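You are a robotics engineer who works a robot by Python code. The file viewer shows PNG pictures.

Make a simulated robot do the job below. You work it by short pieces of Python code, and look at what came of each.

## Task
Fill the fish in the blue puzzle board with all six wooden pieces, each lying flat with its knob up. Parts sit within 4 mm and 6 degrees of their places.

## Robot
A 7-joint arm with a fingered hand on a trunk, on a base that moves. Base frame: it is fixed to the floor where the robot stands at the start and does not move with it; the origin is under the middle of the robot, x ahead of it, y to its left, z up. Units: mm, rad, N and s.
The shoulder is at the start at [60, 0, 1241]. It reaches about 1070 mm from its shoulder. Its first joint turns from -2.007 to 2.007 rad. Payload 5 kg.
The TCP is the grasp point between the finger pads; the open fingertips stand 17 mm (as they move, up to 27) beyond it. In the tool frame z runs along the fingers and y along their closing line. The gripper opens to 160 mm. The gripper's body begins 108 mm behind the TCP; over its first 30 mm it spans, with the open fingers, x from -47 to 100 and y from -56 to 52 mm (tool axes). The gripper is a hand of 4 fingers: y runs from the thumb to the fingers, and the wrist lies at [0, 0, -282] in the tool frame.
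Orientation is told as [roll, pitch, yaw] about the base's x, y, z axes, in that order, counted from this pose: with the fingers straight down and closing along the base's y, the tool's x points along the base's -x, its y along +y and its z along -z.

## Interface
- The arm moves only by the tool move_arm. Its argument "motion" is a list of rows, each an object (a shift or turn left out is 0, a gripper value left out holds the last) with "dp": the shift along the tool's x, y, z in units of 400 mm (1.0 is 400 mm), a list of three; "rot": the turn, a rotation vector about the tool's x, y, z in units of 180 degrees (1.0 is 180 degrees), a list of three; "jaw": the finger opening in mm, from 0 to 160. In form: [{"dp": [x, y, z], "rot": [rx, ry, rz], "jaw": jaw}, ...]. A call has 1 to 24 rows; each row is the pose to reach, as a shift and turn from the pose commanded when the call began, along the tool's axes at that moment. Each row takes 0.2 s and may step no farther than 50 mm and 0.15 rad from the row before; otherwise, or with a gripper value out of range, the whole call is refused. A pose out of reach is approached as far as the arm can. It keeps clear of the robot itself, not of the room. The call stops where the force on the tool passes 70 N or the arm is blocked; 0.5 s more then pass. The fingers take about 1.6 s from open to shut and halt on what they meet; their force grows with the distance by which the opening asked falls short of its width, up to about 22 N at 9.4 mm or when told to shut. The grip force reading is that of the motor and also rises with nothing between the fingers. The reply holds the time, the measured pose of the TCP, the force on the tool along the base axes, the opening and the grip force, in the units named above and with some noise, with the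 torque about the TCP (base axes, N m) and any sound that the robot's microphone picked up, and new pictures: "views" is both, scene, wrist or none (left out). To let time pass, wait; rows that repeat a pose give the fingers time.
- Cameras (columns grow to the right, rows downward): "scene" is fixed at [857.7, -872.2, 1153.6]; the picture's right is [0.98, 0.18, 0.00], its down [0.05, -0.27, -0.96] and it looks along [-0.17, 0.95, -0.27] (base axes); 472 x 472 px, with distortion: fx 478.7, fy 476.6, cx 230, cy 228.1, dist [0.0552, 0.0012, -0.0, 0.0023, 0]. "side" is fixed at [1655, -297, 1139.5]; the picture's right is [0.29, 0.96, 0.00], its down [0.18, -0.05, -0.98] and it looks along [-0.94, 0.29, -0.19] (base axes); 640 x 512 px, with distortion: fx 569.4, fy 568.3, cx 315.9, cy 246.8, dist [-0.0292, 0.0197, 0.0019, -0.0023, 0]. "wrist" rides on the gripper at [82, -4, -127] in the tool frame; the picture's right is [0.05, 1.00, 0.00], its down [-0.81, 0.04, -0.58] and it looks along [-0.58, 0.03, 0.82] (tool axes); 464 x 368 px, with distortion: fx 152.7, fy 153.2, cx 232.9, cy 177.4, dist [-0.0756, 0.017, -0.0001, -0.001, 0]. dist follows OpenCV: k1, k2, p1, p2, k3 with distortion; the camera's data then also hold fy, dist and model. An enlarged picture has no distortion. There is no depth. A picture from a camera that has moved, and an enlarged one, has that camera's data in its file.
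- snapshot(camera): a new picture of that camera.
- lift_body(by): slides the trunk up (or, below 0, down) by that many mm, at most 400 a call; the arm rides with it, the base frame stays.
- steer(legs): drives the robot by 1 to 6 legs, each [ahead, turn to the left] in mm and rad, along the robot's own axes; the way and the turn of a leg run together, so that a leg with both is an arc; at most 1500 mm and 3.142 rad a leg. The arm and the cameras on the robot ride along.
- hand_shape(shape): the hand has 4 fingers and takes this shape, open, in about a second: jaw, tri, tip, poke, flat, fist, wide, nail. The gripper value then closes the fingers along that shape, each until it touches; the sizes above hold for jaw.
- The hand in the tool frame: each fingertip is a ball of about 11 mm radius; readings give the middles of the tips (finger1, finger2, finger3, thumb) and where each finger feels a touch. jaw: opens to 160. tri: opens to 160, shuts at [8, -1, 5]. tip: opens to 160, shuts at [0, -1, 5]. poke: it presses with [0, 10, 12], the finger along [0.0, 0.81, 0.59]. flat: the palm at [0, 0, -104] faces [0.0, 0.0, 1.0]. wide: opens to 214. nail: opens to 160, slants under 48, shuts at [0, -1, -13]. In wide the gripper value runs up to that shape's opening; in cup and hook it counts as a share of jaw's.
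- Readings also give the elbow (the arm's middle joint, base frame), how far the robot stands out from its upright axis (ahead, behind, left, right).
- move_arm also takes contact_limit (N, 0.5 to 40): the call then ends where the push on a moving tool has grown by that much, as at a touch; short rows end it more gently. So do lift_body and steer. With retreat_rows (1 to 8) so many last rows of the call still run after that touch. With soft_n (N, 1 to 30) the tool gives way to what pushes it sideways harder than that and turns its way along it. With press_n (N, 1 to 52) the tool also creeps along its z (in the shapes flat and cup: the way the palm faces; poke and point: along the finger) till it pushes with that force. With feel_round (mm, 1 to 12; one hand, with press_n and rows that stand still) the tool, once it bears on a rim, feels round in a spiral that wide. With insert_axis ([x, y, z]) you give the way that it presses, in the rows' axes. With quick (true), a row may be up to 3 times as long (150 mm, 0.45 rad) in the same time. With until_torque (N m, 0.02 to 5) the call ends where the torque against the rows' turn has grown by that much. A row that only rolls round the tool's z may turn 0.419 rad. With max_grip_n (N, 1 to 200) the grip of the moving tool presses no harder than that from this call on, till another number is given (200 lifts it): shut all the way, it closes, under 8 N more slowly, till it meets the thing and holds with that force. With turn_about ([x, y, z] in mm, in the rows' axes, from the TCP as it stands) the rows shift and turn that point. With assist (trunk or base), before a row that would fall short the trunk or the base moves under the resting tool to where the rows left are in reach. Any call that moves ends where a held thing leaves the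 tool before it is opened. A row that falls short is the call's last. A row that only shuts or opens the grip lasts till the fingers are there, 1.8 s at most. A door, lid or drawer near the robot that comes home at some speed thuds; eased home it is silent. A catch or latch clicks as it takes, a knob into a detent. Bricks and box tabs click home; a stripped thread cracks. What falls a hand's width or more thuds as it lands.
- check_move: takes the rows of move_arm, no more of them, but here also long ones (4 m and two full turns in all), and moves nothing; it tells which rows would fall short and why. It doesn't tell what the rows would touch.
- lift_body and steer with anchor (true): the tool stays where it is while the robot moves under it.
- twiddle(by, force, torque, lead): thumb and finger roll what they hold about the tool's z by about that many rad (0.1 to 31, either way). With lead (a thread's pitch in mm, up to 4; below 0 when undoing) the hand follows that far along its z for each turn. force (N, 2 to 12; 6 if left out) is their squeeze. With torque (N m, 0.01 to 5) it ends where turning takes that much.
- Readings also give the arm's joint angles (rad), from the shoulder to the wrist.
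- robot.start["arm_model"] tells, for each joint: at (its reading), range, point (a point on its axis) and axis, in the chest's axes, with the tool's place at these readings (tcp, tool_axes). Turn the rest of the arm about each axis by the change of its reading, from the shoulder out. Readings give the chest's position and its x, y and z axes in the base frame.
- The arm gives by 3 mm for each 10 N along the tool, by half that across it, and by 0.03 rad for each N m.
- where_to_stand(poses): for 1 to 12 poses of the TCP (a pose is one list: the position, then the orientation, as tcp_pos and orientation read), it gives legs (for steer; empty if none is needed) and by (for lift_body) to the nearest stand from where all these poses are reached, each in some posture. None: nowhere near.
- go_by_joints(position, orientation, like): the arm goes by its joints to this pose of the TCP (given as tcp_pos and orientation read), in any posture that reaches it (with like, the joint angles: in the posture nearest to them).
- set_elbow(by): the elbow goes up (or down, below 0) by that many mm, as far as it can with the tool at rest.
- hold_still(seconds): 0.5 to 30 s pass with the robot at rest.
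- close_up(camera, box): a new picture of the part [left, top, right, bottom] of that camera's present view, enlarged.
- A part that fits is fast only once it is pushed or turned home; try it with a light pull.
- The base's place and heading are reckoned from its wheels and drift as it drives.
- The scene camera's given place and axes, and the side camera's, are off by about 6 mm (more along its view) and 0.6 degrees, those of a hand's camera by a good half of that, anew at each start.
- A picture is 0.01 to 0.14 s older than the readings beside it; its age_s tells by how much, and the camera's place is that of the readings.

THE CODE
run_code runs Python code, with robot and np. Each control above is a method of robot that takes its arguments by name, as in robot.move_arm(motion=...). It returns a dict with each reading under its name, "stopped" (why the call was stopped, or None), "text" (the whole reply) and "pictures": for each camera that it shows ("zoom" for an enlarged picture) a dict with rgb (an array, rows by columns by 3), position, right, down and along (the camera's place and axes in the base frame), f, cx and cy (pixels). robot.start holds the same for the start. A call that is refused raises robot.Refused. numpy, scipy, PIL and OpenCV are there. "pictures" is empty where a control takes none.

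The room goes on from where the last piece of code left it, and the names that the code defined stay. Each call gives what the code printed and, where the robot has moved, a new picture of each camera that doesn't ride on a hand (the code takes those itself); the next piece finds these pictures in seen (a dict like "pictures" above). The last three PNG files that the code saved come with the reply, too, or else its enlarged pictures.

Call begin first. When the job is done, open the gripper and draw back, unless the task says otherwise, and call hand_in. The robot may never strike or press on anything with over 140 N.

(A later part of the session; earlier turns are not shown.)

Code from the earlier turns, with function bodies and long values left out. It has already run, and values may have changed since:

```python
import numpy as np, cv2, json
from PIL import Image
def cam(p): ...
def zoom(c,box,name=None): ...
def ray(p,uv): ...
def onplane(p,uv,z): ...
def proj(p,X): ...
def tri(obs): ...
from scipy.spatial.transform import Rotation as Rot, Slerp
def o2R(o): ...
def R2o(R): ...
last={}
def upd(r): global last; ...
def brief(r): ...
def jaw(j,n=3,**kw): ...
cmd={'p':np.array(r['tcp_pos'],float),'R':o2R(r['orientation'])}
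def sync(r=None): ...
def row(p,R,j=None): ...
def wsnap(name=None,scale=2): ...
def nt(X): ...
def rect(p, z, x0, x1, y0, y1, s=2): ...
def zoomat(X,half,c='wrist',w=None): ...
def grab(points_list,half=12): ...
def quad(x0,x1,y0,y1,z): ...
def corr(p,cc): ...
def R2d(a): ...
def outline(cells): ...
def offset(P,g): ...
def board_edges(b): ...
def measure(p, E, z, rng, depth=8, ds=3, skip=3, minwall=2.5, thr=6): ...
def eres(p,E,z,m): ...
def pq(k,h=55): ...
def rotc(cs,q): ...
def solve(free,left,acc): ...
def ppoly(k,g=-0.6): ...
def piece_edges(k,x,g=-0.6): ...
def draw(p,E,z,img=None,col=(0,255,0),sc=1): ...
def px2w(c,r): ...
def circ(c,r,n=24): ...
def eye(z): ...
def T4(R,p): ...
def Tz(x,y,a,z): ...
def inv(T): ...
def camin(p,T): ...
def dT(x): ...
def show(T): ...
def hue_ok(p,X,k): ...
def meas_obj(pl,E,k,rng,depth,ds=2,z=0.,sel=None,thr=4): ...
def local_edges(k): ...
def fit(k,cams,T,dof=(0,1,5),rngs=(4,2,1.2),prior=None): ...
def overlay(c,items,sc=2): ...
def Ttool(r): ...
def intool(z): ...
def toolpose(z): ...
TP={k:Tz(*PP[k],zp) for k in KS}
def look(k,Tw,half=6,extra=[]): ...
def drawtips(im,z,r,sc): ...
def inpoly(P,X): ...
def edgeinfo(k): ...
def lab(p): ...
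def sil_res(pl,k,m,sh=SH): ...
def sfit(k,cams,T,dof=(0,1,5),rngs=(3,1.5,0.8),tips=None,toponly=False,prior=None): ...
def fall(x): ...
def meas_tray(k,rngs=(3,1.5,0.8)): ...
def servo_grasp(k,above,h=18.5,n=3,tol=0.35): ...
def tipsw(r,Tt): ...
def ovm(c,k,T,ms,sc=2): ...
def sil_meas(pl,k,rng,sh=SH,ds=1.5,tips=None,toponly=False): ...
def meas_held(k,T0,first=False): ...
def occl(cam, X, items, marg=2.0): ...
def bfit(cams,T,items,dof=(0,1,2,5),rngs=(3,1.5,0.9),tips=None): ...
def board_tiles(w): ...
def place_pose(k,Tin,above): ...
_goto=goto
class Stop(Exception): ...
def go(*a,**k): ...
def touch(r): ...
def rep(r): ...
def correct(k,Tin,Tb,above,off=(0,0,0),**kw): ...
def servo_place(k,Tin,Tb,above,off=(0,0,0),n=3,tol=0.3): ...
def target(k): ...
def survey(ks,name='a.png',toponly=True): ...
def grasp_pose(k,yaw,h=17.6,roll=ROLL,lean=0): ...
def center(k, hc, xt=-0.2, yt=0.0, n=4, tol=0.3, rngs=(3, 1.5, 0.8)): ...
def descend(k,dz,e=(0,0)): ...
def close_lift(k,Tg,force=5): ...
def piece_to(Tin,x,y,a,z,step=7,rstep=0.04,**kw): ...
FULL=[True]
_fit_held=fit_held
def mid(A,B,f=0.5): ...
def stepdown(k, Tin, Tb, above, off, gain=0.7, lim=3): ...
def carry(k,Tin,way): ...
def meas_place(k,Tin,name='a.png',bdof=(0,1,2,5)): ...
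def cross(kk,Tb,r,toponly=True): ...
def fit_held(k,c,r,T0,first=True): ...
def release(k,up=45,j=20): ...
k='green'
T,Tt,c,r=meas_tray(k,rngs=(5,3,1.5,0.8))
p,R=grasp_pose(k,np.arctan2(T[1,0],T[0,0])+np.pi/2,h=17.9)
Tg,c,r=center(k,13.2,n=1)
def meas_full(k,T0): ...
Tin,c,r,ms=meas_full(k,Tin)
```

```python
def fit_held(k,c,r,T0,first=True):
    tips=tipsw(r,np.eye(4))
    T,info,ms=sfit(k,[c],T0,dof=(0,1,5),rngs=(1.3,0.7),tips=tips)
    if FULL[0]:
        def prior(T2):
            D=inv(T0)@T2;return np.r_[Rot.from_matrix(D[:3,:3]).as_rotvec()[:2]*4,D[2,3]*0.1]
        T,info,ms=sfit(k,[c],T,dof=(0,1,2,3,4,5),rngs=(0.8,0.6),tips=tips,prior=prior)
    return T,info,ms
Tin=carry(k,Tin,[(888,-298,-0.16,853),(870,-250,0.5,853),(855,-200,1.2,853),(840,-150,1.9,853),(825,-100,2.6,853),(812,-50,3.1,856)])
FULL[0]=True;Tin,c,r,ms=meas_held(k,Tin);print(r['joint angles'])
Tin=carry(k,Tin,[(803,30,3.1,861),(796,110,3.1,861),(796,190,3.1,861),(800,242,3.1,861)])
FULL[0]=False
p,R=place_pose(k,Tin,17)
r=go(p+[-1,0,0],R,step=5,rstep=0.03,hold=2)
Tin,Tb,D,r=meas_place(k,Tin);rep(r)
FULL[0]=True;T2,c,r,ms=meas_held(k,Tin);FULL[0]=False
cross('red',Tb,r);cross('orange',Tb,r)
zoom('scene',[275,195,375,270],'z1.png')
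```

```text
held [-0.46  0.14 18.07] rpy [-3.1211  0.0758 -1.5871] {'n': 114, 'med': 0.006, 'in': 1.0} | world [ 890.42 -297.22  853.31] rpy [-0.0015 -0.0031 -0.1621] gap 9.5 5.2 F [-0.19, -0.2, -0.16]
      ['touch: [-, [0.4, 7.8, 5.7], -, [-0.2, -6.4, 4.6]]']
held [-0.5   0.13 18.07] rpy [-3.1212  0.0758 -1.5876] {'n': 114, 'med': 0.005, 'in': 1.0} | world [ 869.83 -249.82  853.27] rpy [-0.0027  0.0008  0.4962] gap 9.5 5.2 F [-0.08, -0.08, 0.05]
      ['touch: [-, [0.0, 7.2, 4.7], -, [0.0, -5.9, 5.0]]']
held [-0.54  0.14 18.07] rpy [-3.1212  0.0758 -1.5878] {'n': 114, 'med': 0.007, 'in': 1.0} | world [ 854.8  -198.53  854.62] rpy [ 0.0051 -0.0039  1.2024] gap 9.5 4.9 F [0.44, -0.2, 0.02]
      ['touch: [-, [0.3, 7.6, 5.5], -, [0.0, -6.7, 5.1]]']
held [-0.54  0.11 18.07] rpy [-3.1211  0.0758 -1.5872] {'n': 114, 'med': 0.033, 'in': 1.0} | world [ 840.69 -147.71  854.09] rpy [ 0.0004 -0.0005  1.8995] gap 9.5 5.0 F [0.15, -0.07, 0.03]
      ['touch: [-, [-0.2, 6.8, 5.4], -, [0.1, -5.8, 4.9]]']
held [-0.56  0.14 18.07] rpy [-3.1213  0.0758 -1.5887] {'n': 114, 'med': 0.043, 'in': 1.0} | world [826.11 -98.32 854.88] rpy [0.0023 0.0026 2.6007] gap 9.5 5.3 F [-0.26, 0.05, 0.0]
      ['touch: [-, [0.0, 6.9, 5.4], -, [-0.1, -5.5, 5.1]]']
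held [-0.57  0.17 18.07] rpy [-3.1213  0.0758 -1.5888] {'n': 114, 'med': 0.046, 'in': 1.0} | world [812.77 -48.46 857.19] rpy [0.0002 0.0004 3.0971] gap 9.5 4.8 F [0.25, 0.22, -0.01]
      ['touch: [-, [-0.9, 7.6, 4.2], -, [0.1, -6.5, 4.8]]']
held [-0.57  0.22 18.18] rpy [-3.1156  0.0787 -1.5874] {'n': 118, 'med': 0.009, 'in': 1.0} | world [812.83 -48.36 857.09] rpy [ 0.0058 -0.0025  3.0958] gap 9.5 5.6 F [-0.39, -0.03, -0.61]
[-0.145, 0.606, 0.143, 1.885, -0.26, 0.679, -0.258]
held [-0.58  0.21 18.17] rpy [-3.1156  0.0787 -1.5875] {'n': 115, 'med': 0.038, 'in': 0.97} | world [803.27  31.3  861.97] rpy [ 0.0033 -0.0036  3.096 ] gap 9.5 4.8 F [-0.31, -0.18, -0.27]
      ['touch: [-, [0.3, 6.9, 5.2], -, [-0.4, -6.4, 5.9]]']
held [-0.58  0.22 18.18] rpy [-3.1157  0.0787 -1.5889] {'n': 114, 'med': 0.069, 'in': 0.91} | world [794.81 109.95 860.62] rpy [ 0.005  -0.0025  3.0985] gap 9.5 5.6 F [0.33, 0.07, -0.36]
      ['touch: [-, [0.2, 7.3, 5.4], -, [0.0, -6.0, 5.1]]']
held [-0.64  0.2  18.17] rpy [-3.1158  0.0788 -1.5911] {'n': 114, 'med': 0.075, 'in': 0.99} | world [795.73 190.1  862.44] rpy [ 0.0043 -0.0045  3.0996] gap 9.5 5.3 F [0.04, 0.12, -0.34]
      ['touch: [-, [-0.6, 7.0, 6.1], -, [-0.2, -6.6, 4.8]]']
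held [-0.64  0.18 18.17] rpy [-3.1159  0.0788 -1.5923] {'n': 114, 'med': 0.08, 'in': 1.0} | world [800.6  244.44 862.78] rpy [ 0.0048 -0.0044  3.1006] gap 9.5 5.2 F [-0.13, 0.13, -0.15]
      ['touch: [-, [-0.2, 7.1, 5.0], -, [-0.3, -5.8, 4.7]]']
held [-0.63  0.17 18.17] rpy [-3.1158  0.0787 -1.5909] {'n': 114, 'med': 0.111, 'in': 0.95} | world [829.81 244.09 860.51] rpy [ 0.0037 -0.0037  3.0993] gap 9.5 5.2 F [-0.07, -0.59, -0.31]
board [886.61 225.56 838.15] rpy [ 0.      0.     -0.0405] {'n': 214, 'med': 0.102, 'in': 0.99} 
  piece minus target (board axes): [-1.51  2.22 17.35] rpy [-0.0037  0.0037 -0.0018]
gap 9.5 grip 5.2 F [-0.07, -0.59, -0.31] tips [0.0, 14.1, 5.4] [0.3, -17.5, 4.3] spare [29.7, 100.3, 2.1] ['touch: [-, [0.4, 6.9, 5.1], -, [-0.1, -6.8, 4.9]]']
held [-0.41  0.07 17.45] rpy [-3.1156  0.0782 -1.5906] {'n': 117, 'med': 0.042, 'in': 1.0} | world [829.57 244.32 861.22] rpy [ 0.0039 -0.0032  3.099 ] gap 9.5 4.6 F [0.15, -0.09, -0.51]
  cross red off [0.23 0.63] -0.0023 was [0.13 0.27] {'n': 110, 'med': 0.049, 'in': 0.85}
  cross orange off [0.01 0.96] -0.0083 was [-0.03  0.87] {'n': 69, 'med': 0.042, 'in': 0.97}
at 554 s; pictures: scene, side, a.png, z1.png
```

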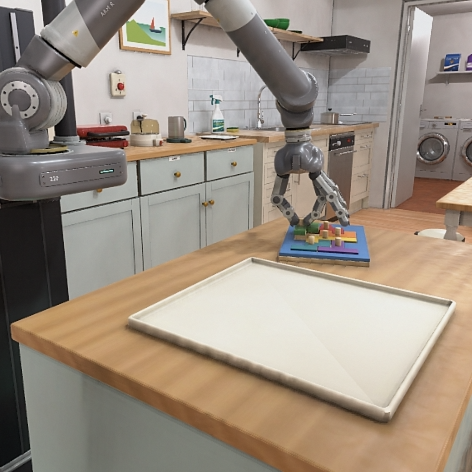

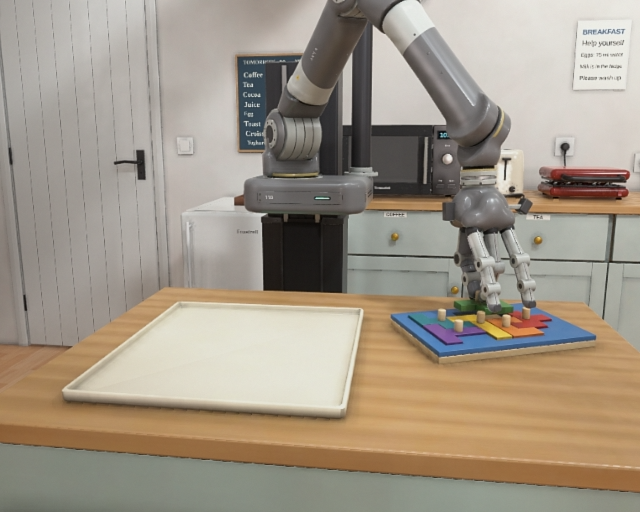

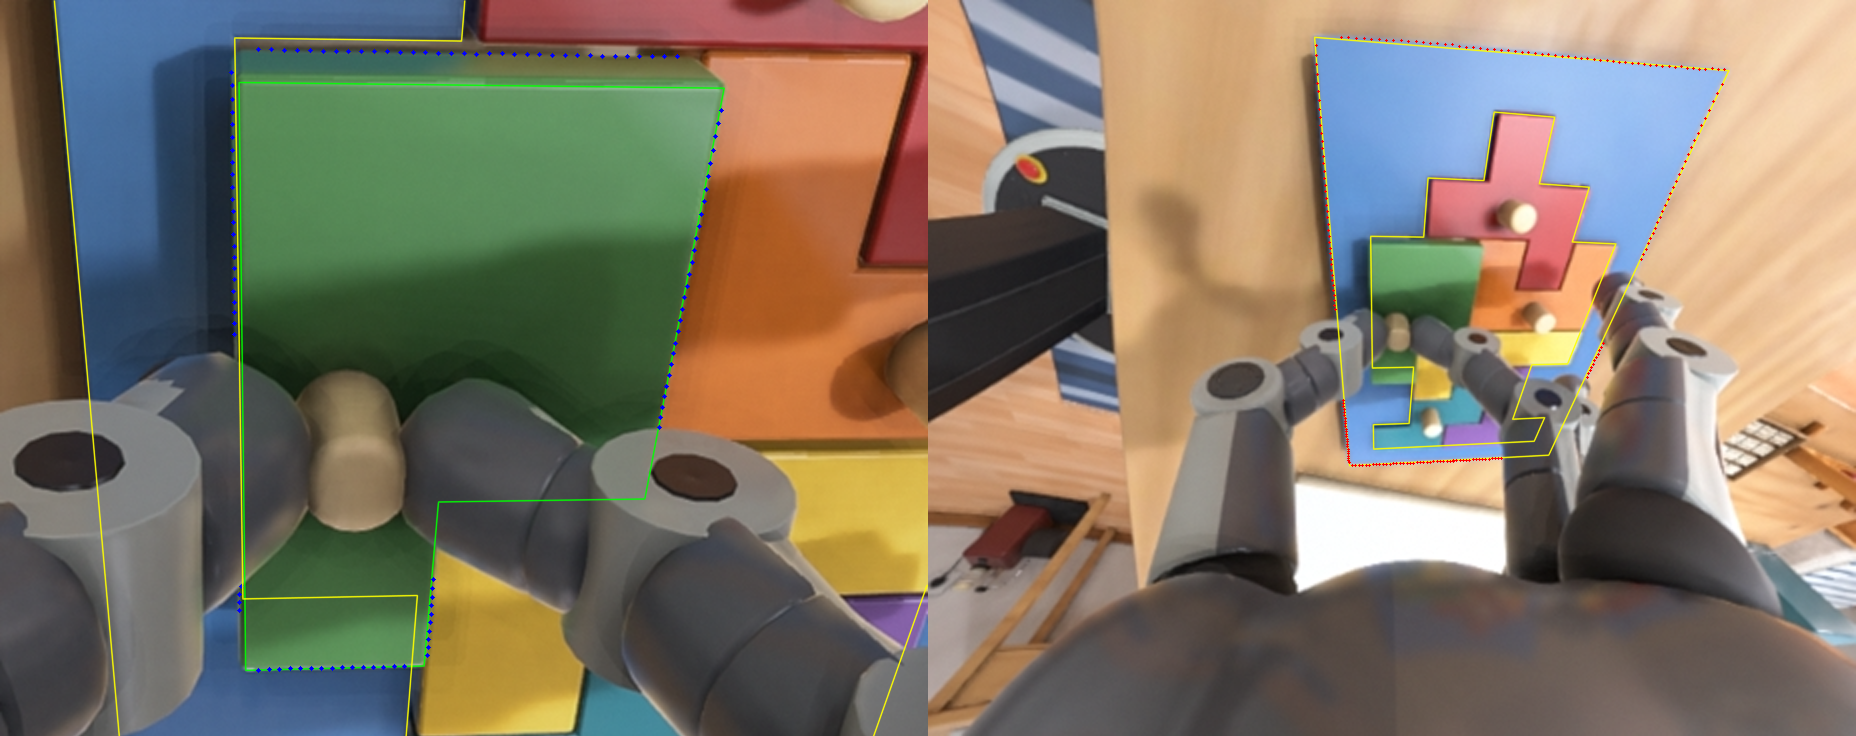

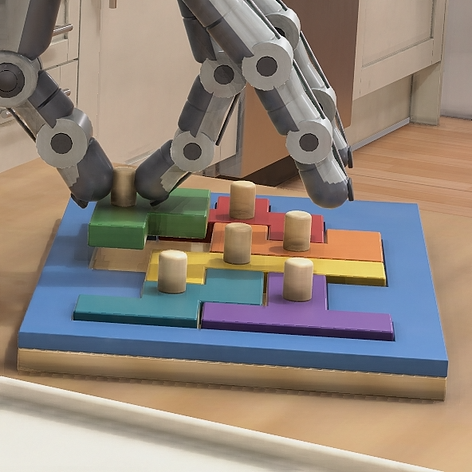

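```python
Tin=mid(Tin,T2,0.5)
Tin,Tb,D,r=stepdown(k,Tin,Tb,14.5,(-1.4,0.1,0),gain=0.75)
Tin,Tb,D,r=stepdown(k,Tin,Tb,13.2,(-1.2,0.1,0),gain=0.5)
if abs(D[1,3]-0.1)>0.6: Tin,Tb,D,r=stepdown(k,Tin,Tb,13.2,(-1.2,0.1,0),gain=0.5)
Tin,Tb,D,r=stepdown(k,Tin,Tb,10,(-0.9,0.1,0),gain=0.4,lim=2)
if abs(np.array(r['mean force'])).max()<1.0:
    Tin,Tb,D,r=stepdown(k,Tin,Tb,8.8,(0.1,0.0,0),gain=0.8,lim=2)
```

```text
held [-0.53  0.12 17.81] rpy [-3.1156  0.0785 -1.5897] {'n': 114, 'med': 0.05, 'in': 1.0} | world [830.97 242.72 857.04] rpy [-0.0054  0.0036  3.0999] gap 9.5 5.1 F [0.1, 0.16, -0.11]
board [886.7  225.32 837.22] rpy [ 0.      0.     -0.0382] {'n': 220, 'med': 0.065, 'in': 1.0} 
  piece minus target (board axes): [-0.35  1.26 14.82] rpy [ 0.0054 -0.0036 -0.0035]
    ['touch: [-, [0.3, 7.6, 5.1], -, [-0.2, -5.6, 4.1]]']
held [-0.58  0.15 17.81] rpy [-3.1158  0.0785 -1.5916] {'n': 114, 'med': 0.078, 'in': 0.96} | world [829.27 242.21 856.49] rpy [-0.0058  0.0019  3.0996] gap 9.5 5.2 F [0.03, 0.12, -0.34]
board [885.5  225.66 838.28] rpy [ 0.      0.     -0.0402] {'n': 222, 'med': 0.065, 'in': 0.88} 
  piece minus target (board axes): [-0.84  0.28 13.21] rpy [ 0.0058 -0.0019 -0.0018]
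    ['touch: [-, [0.8, 6.8, 5.2], -, [-0.3, -6.2, 5.6]]']
held [-0.57  0.18 17.81] rpy [-3.116   0.0786 -1.5942] {'n': 114, 'med': 0.082, 'in': 0.86} | world [829.01 240.58 853.63] rpy [ 0.0018 -0.0021  3.1077] gap 9.5 5.1 F [0.14, -0.37, -0.12]
board [885.81 225.11 838.25] rpy [ 0.      0.     -0.0405] {'n': 228, 'med': 0.073, 'in': 0.87} 
  piece minus target (board axes): [-1.38 -0.84 10.38] rpy [-0.0018  0.0021  0.0066]
    ['touch: [-, [-0.5, 6.8, 4.9], -, [-0.1, -5.7, 5.8]]']
held [-0.54  0.16 17.81] rpy [-3.1158  0.0785 -1.5923] {'n': 114, 'med': 0.059, 'in': 0.99} | world [829.96 241.83 851.52] rpy [ 0.002  -0.0034  3.0988] gap 9.5 5.1 F [0.3, -0.18, -0.7]
board [885.29 225.9  837.93] rpy [-0.      0.     -0.0385] {'n': 212, 'med': 0.064, 'in': 0.94} 
  piece minus target (board axes): [ 0.1  -0.21  8.59] rpy [-0.002   0.0034 -0.0043]
    ['touch: [-, [-0.6, 6.6, 5.0], -, [-0.8, -6.6, 5.4]]']
at 561 s; pictures: scene, side, a.png
```

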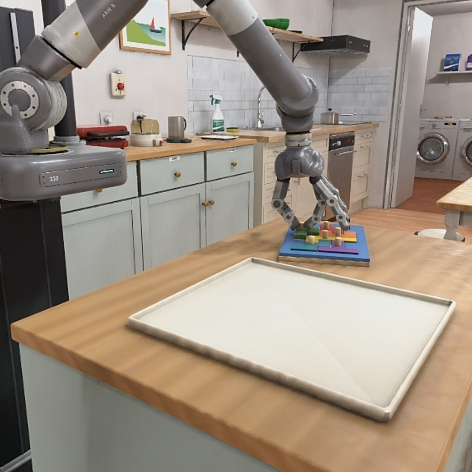

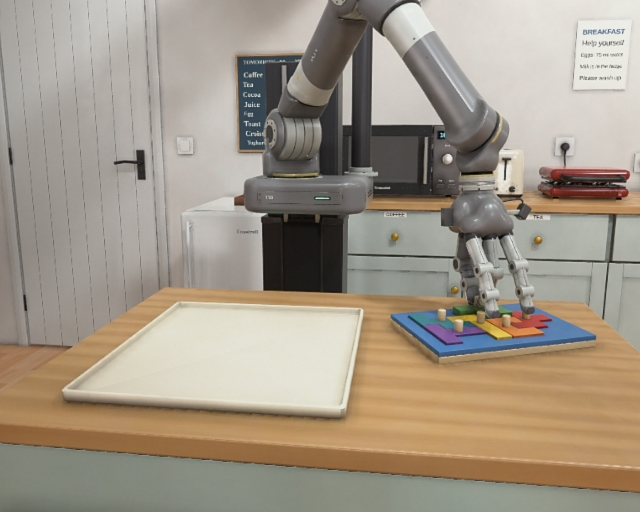

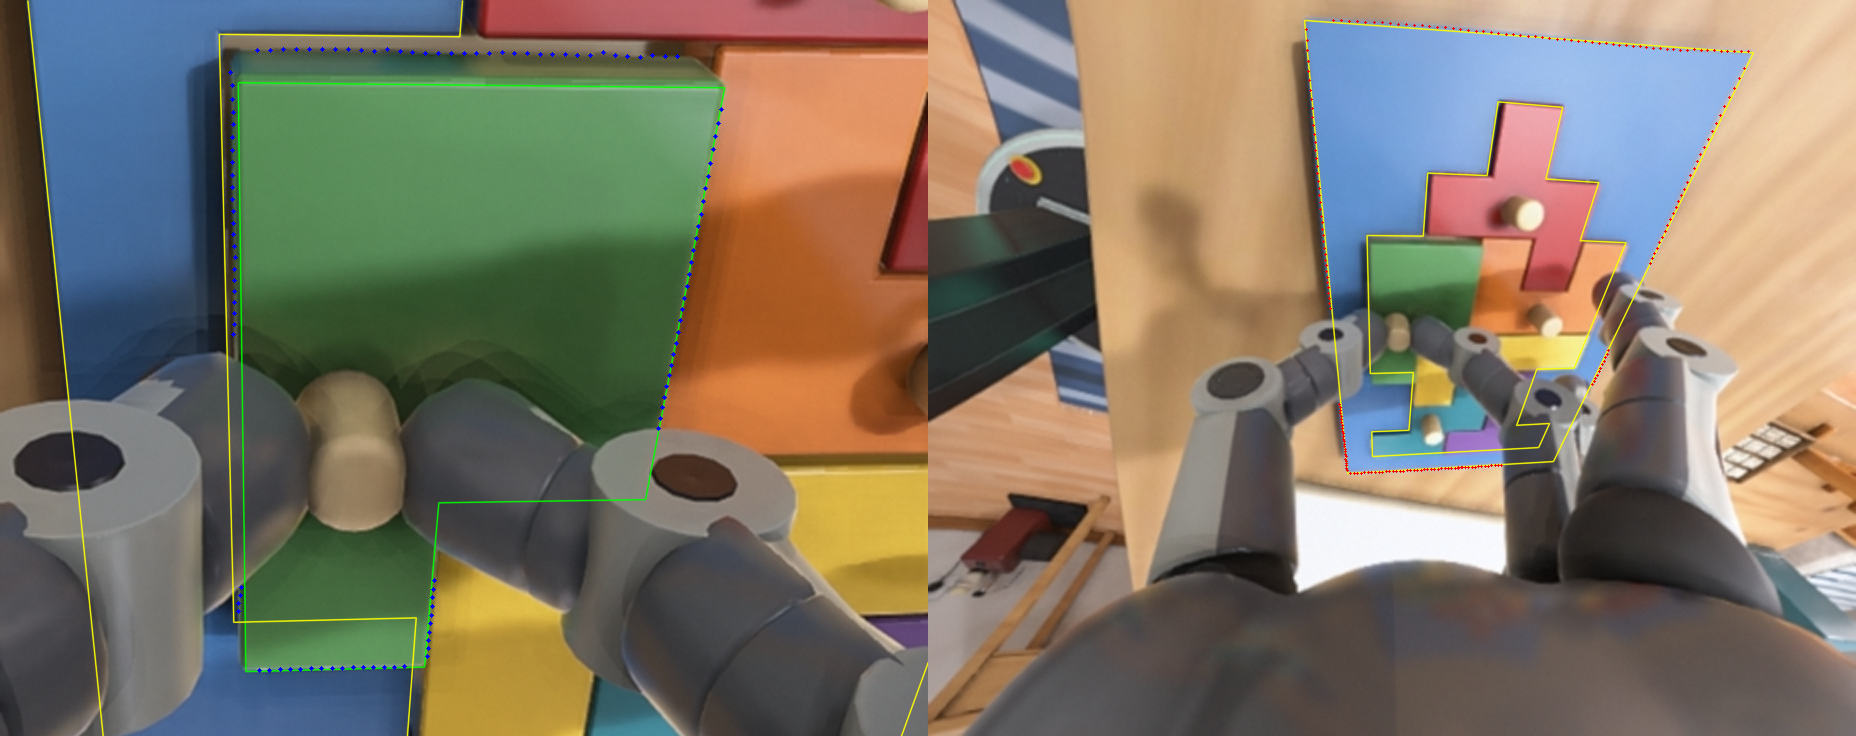

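```python
Tin,Tb,D,r=stepdown(k,Tin,Tb,4.5,(0.1,0.1,0),gain=0.4,lim=2)
zoom('scene',[275,200,375,275],'z1.png')
```

```text
held [-0.2   0.22 17.83] rpy [-3.1159  0.0785 -1.5929] {'n': 115, 'med': 0.079, 'in': 0.78} | world [831.19 242.46 847.4 ] rpy [ 0.0039 -0.0012  3.0987] gap 9.5 5.4 F [-0.26, 0.04, -0.48]
board [886.61 225.6  838.06] rpy [-0.      0.     -0.0388] {'n': 220, 'med': 0.061, 'in': 0.89} 
  piece minus target (board axes): [-0.03  0.7   4.34] rpy [-0.0039  0.0012 -0.004 ]
    ['touch: [-, [-0.5, 7.2, 5.3], -, [-0.2, -6.1, 4.4]]']
at 563 s; pictures: scene, side, a.png, z1.png
```

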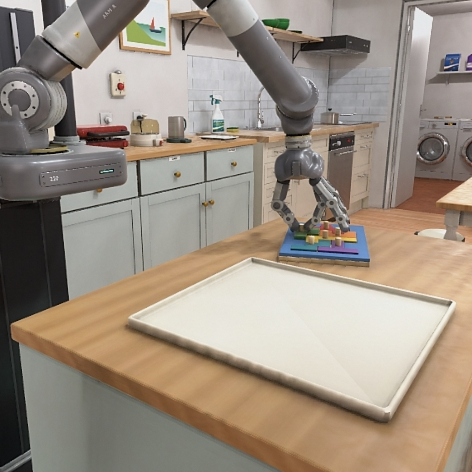

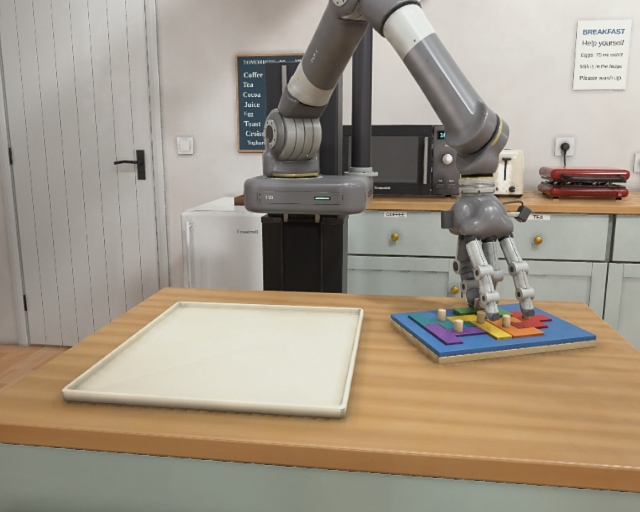

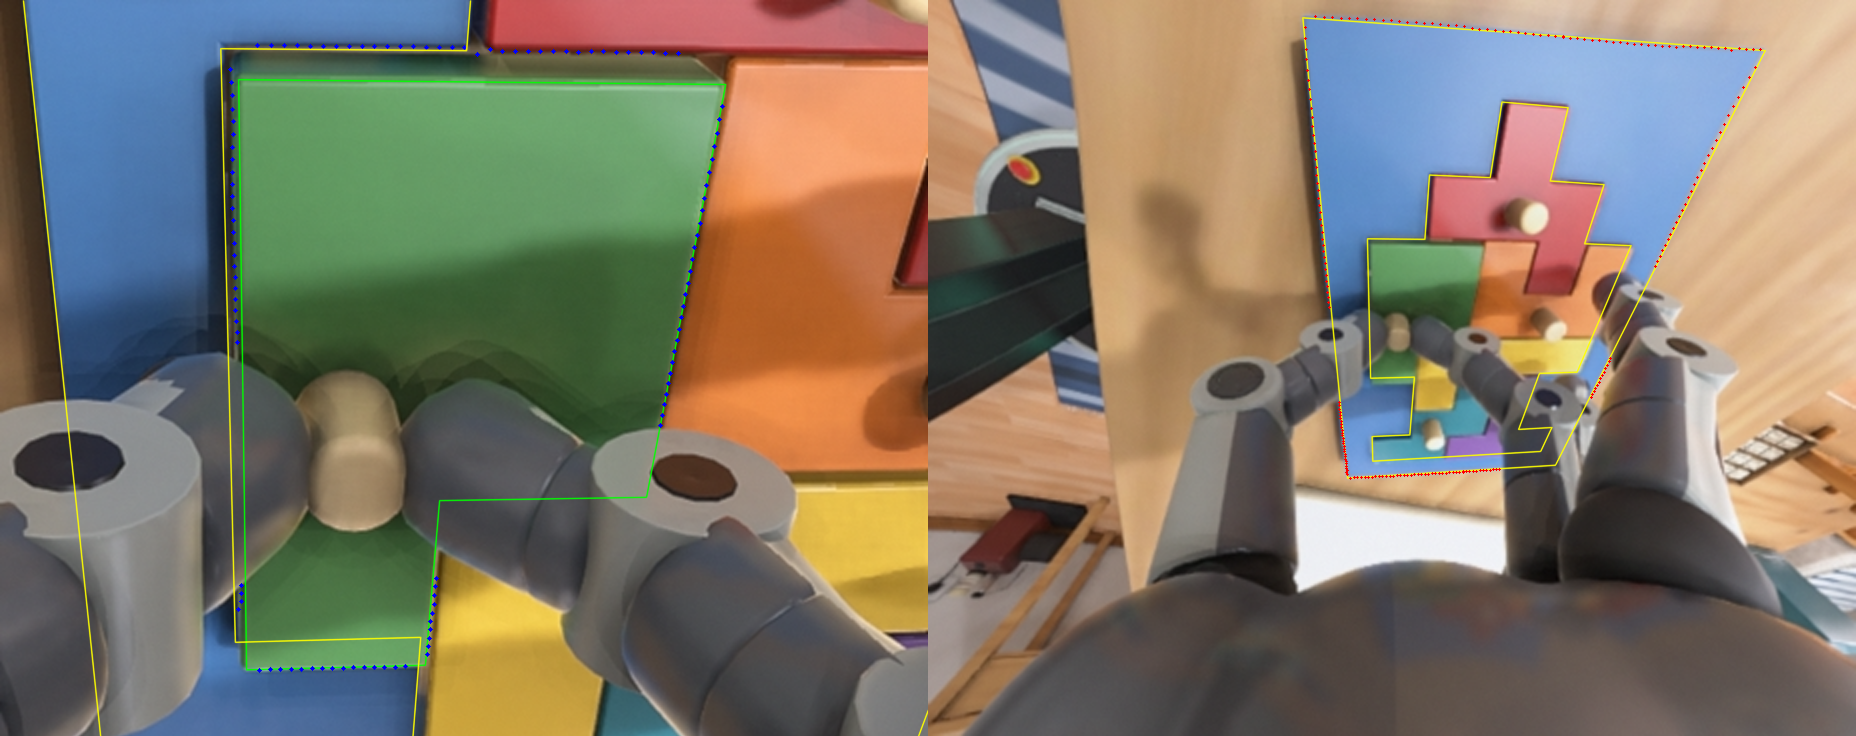

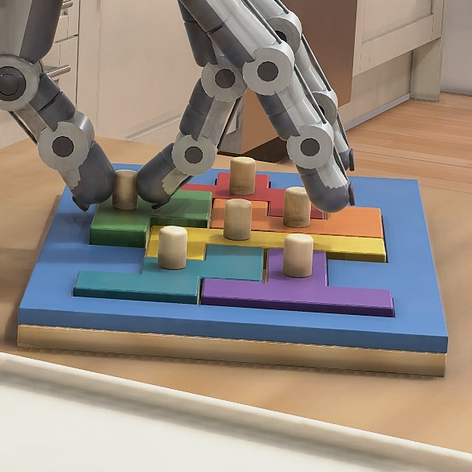

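```python
r=go(cmd['p']+[0,-0.15,-3.2],step=0.9,hold=2,contact_limit=2.5);rep(r)
release(k,up=60)
r=go([905,225,925],[0,0,-0.04],j=160,hold=1)
survey(['orange','red','yellow','purple','teal','green'],name='b.png')
w=wsnap()
z=zoom('wrist',[125,10,375,180]);Image.fromarray(z['rgb']).resize((928,748),Image.LANCZOS).save('w.png')
zoom('side',[385,290,600,365],'z1.png');zoom('scene',[275,205,375,275],'z2.png')
```

```text
gap 9.5 grip 5.4 F [-0.09, 0.27, -0.05] tips [0.0, 14.1, 5.4] [0.3, -17.5, 4.3] spare [29.7, 100.3, 2.1] ['touch: [-, [0.4, 6.8, 5.3], -, [0.3, -5.3, 4.9]]']
gap 19.0 grip 0.1 F [0.14, 0.2, 0.24] tips [-0.7, 21.4, 6.1] [0.1, -22.8, 3.7] spare [29.9, 122.2, -13.2] []
board [886.11 225.62 838.97] rpy [-0.0024 -0.0022 -0.04  ] {'n': 251, 'med': 0.002, 'in': 0.98}
  orange off [0.05 0.91] yaw -0.007 {'n': 92, 'med': 0.003, 'in': 1.0}
  red off [0.12 0.27] yaw -0.004 {'n': 94, 'med': 0.004, 'in': 1.0}
  yellow off [ 0.04 -0.15] yaw 0.0074 {'n': 169, 'med': 0.091, 'in': 0.89}
  purple off [0.46 0.42] yaw 0.0014 {'n': 93, 'med': 0.002, 'in': 1.0}
  teal off [-0.32  0.29] yaw 0.0019 {'n': 113, 'med': 0.035, 'in': 0.9}
  green off [0.07 0.22] yaw -0.0062 {'n': 151, 'med': 0.088, 'in': 0.79}
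at 574 s; pictures: scene, side, w.png, z1.png, z2.png
```

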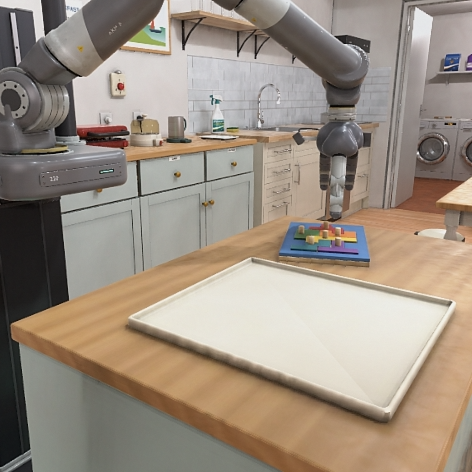

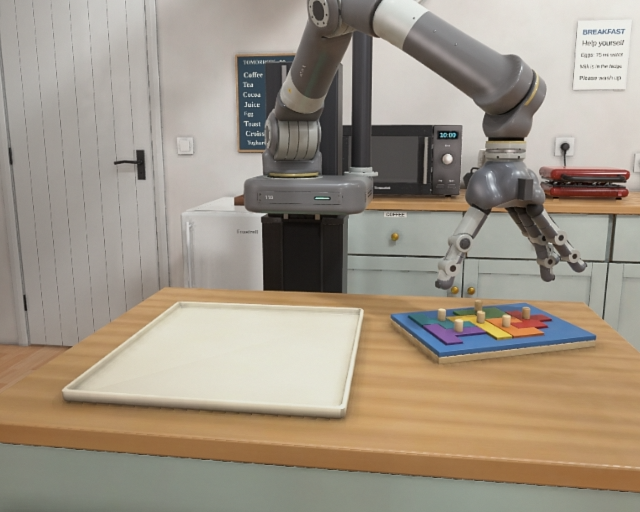

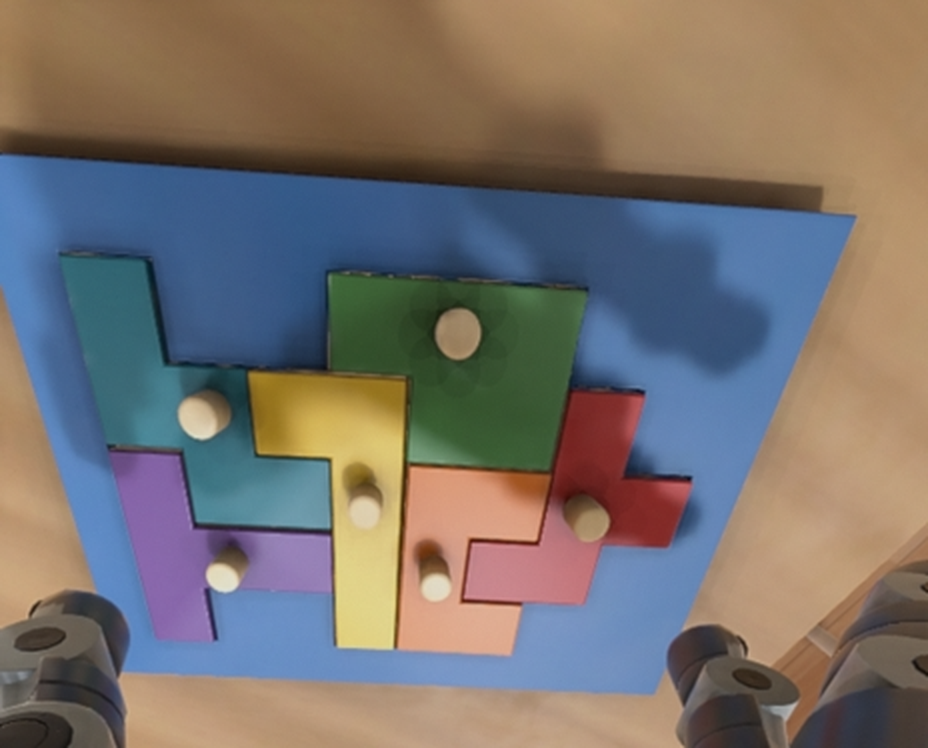

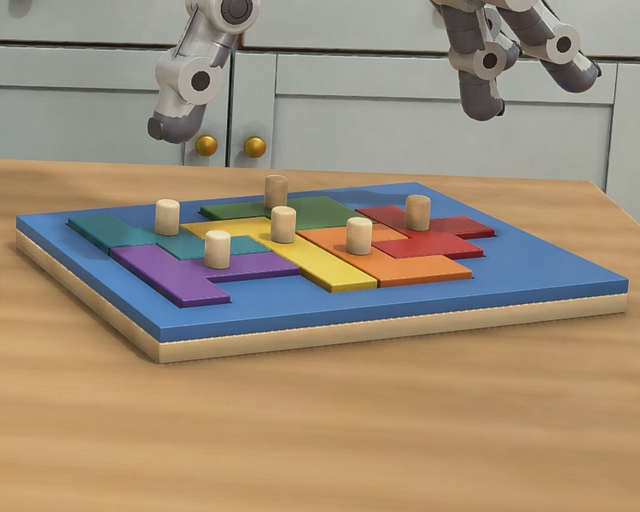

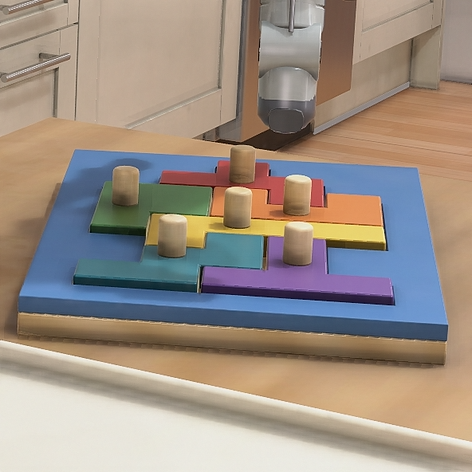

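```python
r=go([860,200,1020],[0,0,-0.2],j=160);r=go([660,-20,1050],[0,0,-0.47],j=160)
r=upd(robot.hold_still(seconds=3));brief(r)
zoom('side',[400,295,505,355],'z1.png');zoom('side',[460,290,565,350],'z2.png');zoom('scene',[283,212,368,268],'a.png')
```

```text
t 580.4 stop None tcp [661.5, -22.4, 1049.7] [0.0, 0.002, -0.47] F [0.2, 0.2, 0.1] gap 159.3 grip 0.1
at 580 s; pictures: scene, side, z1.png, z2.png, a.png
```

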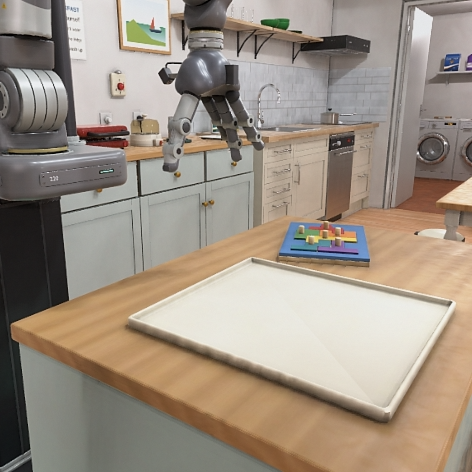

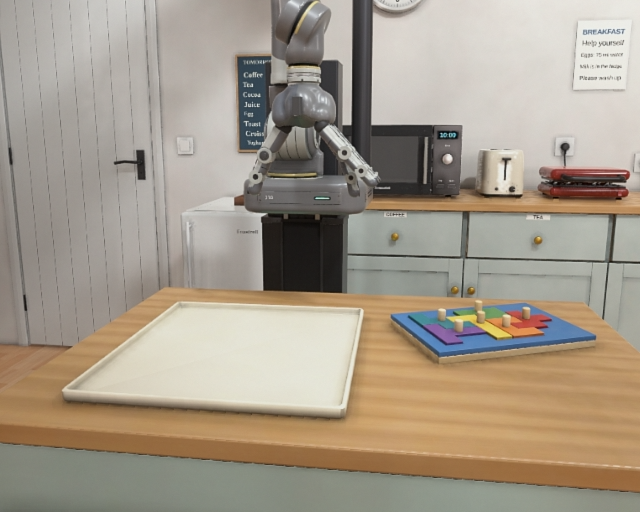

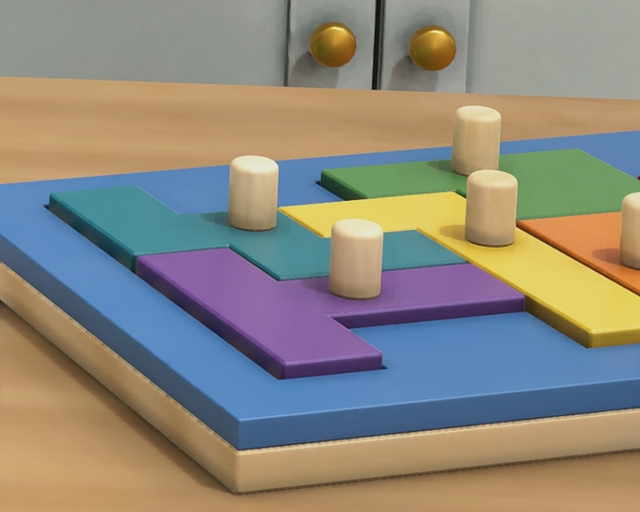

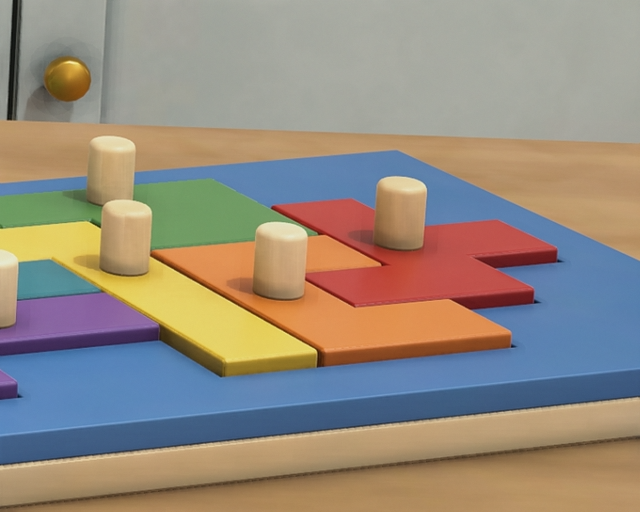

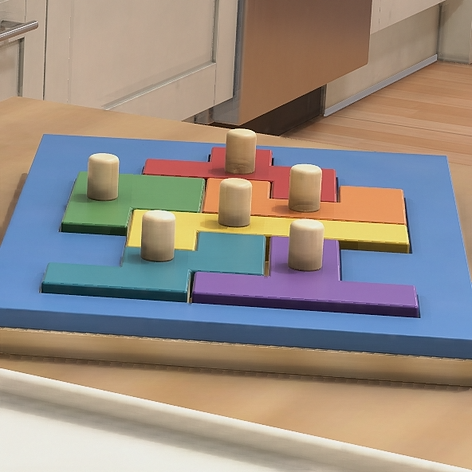

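Request:
hand_in()

```text
Handed in.
```

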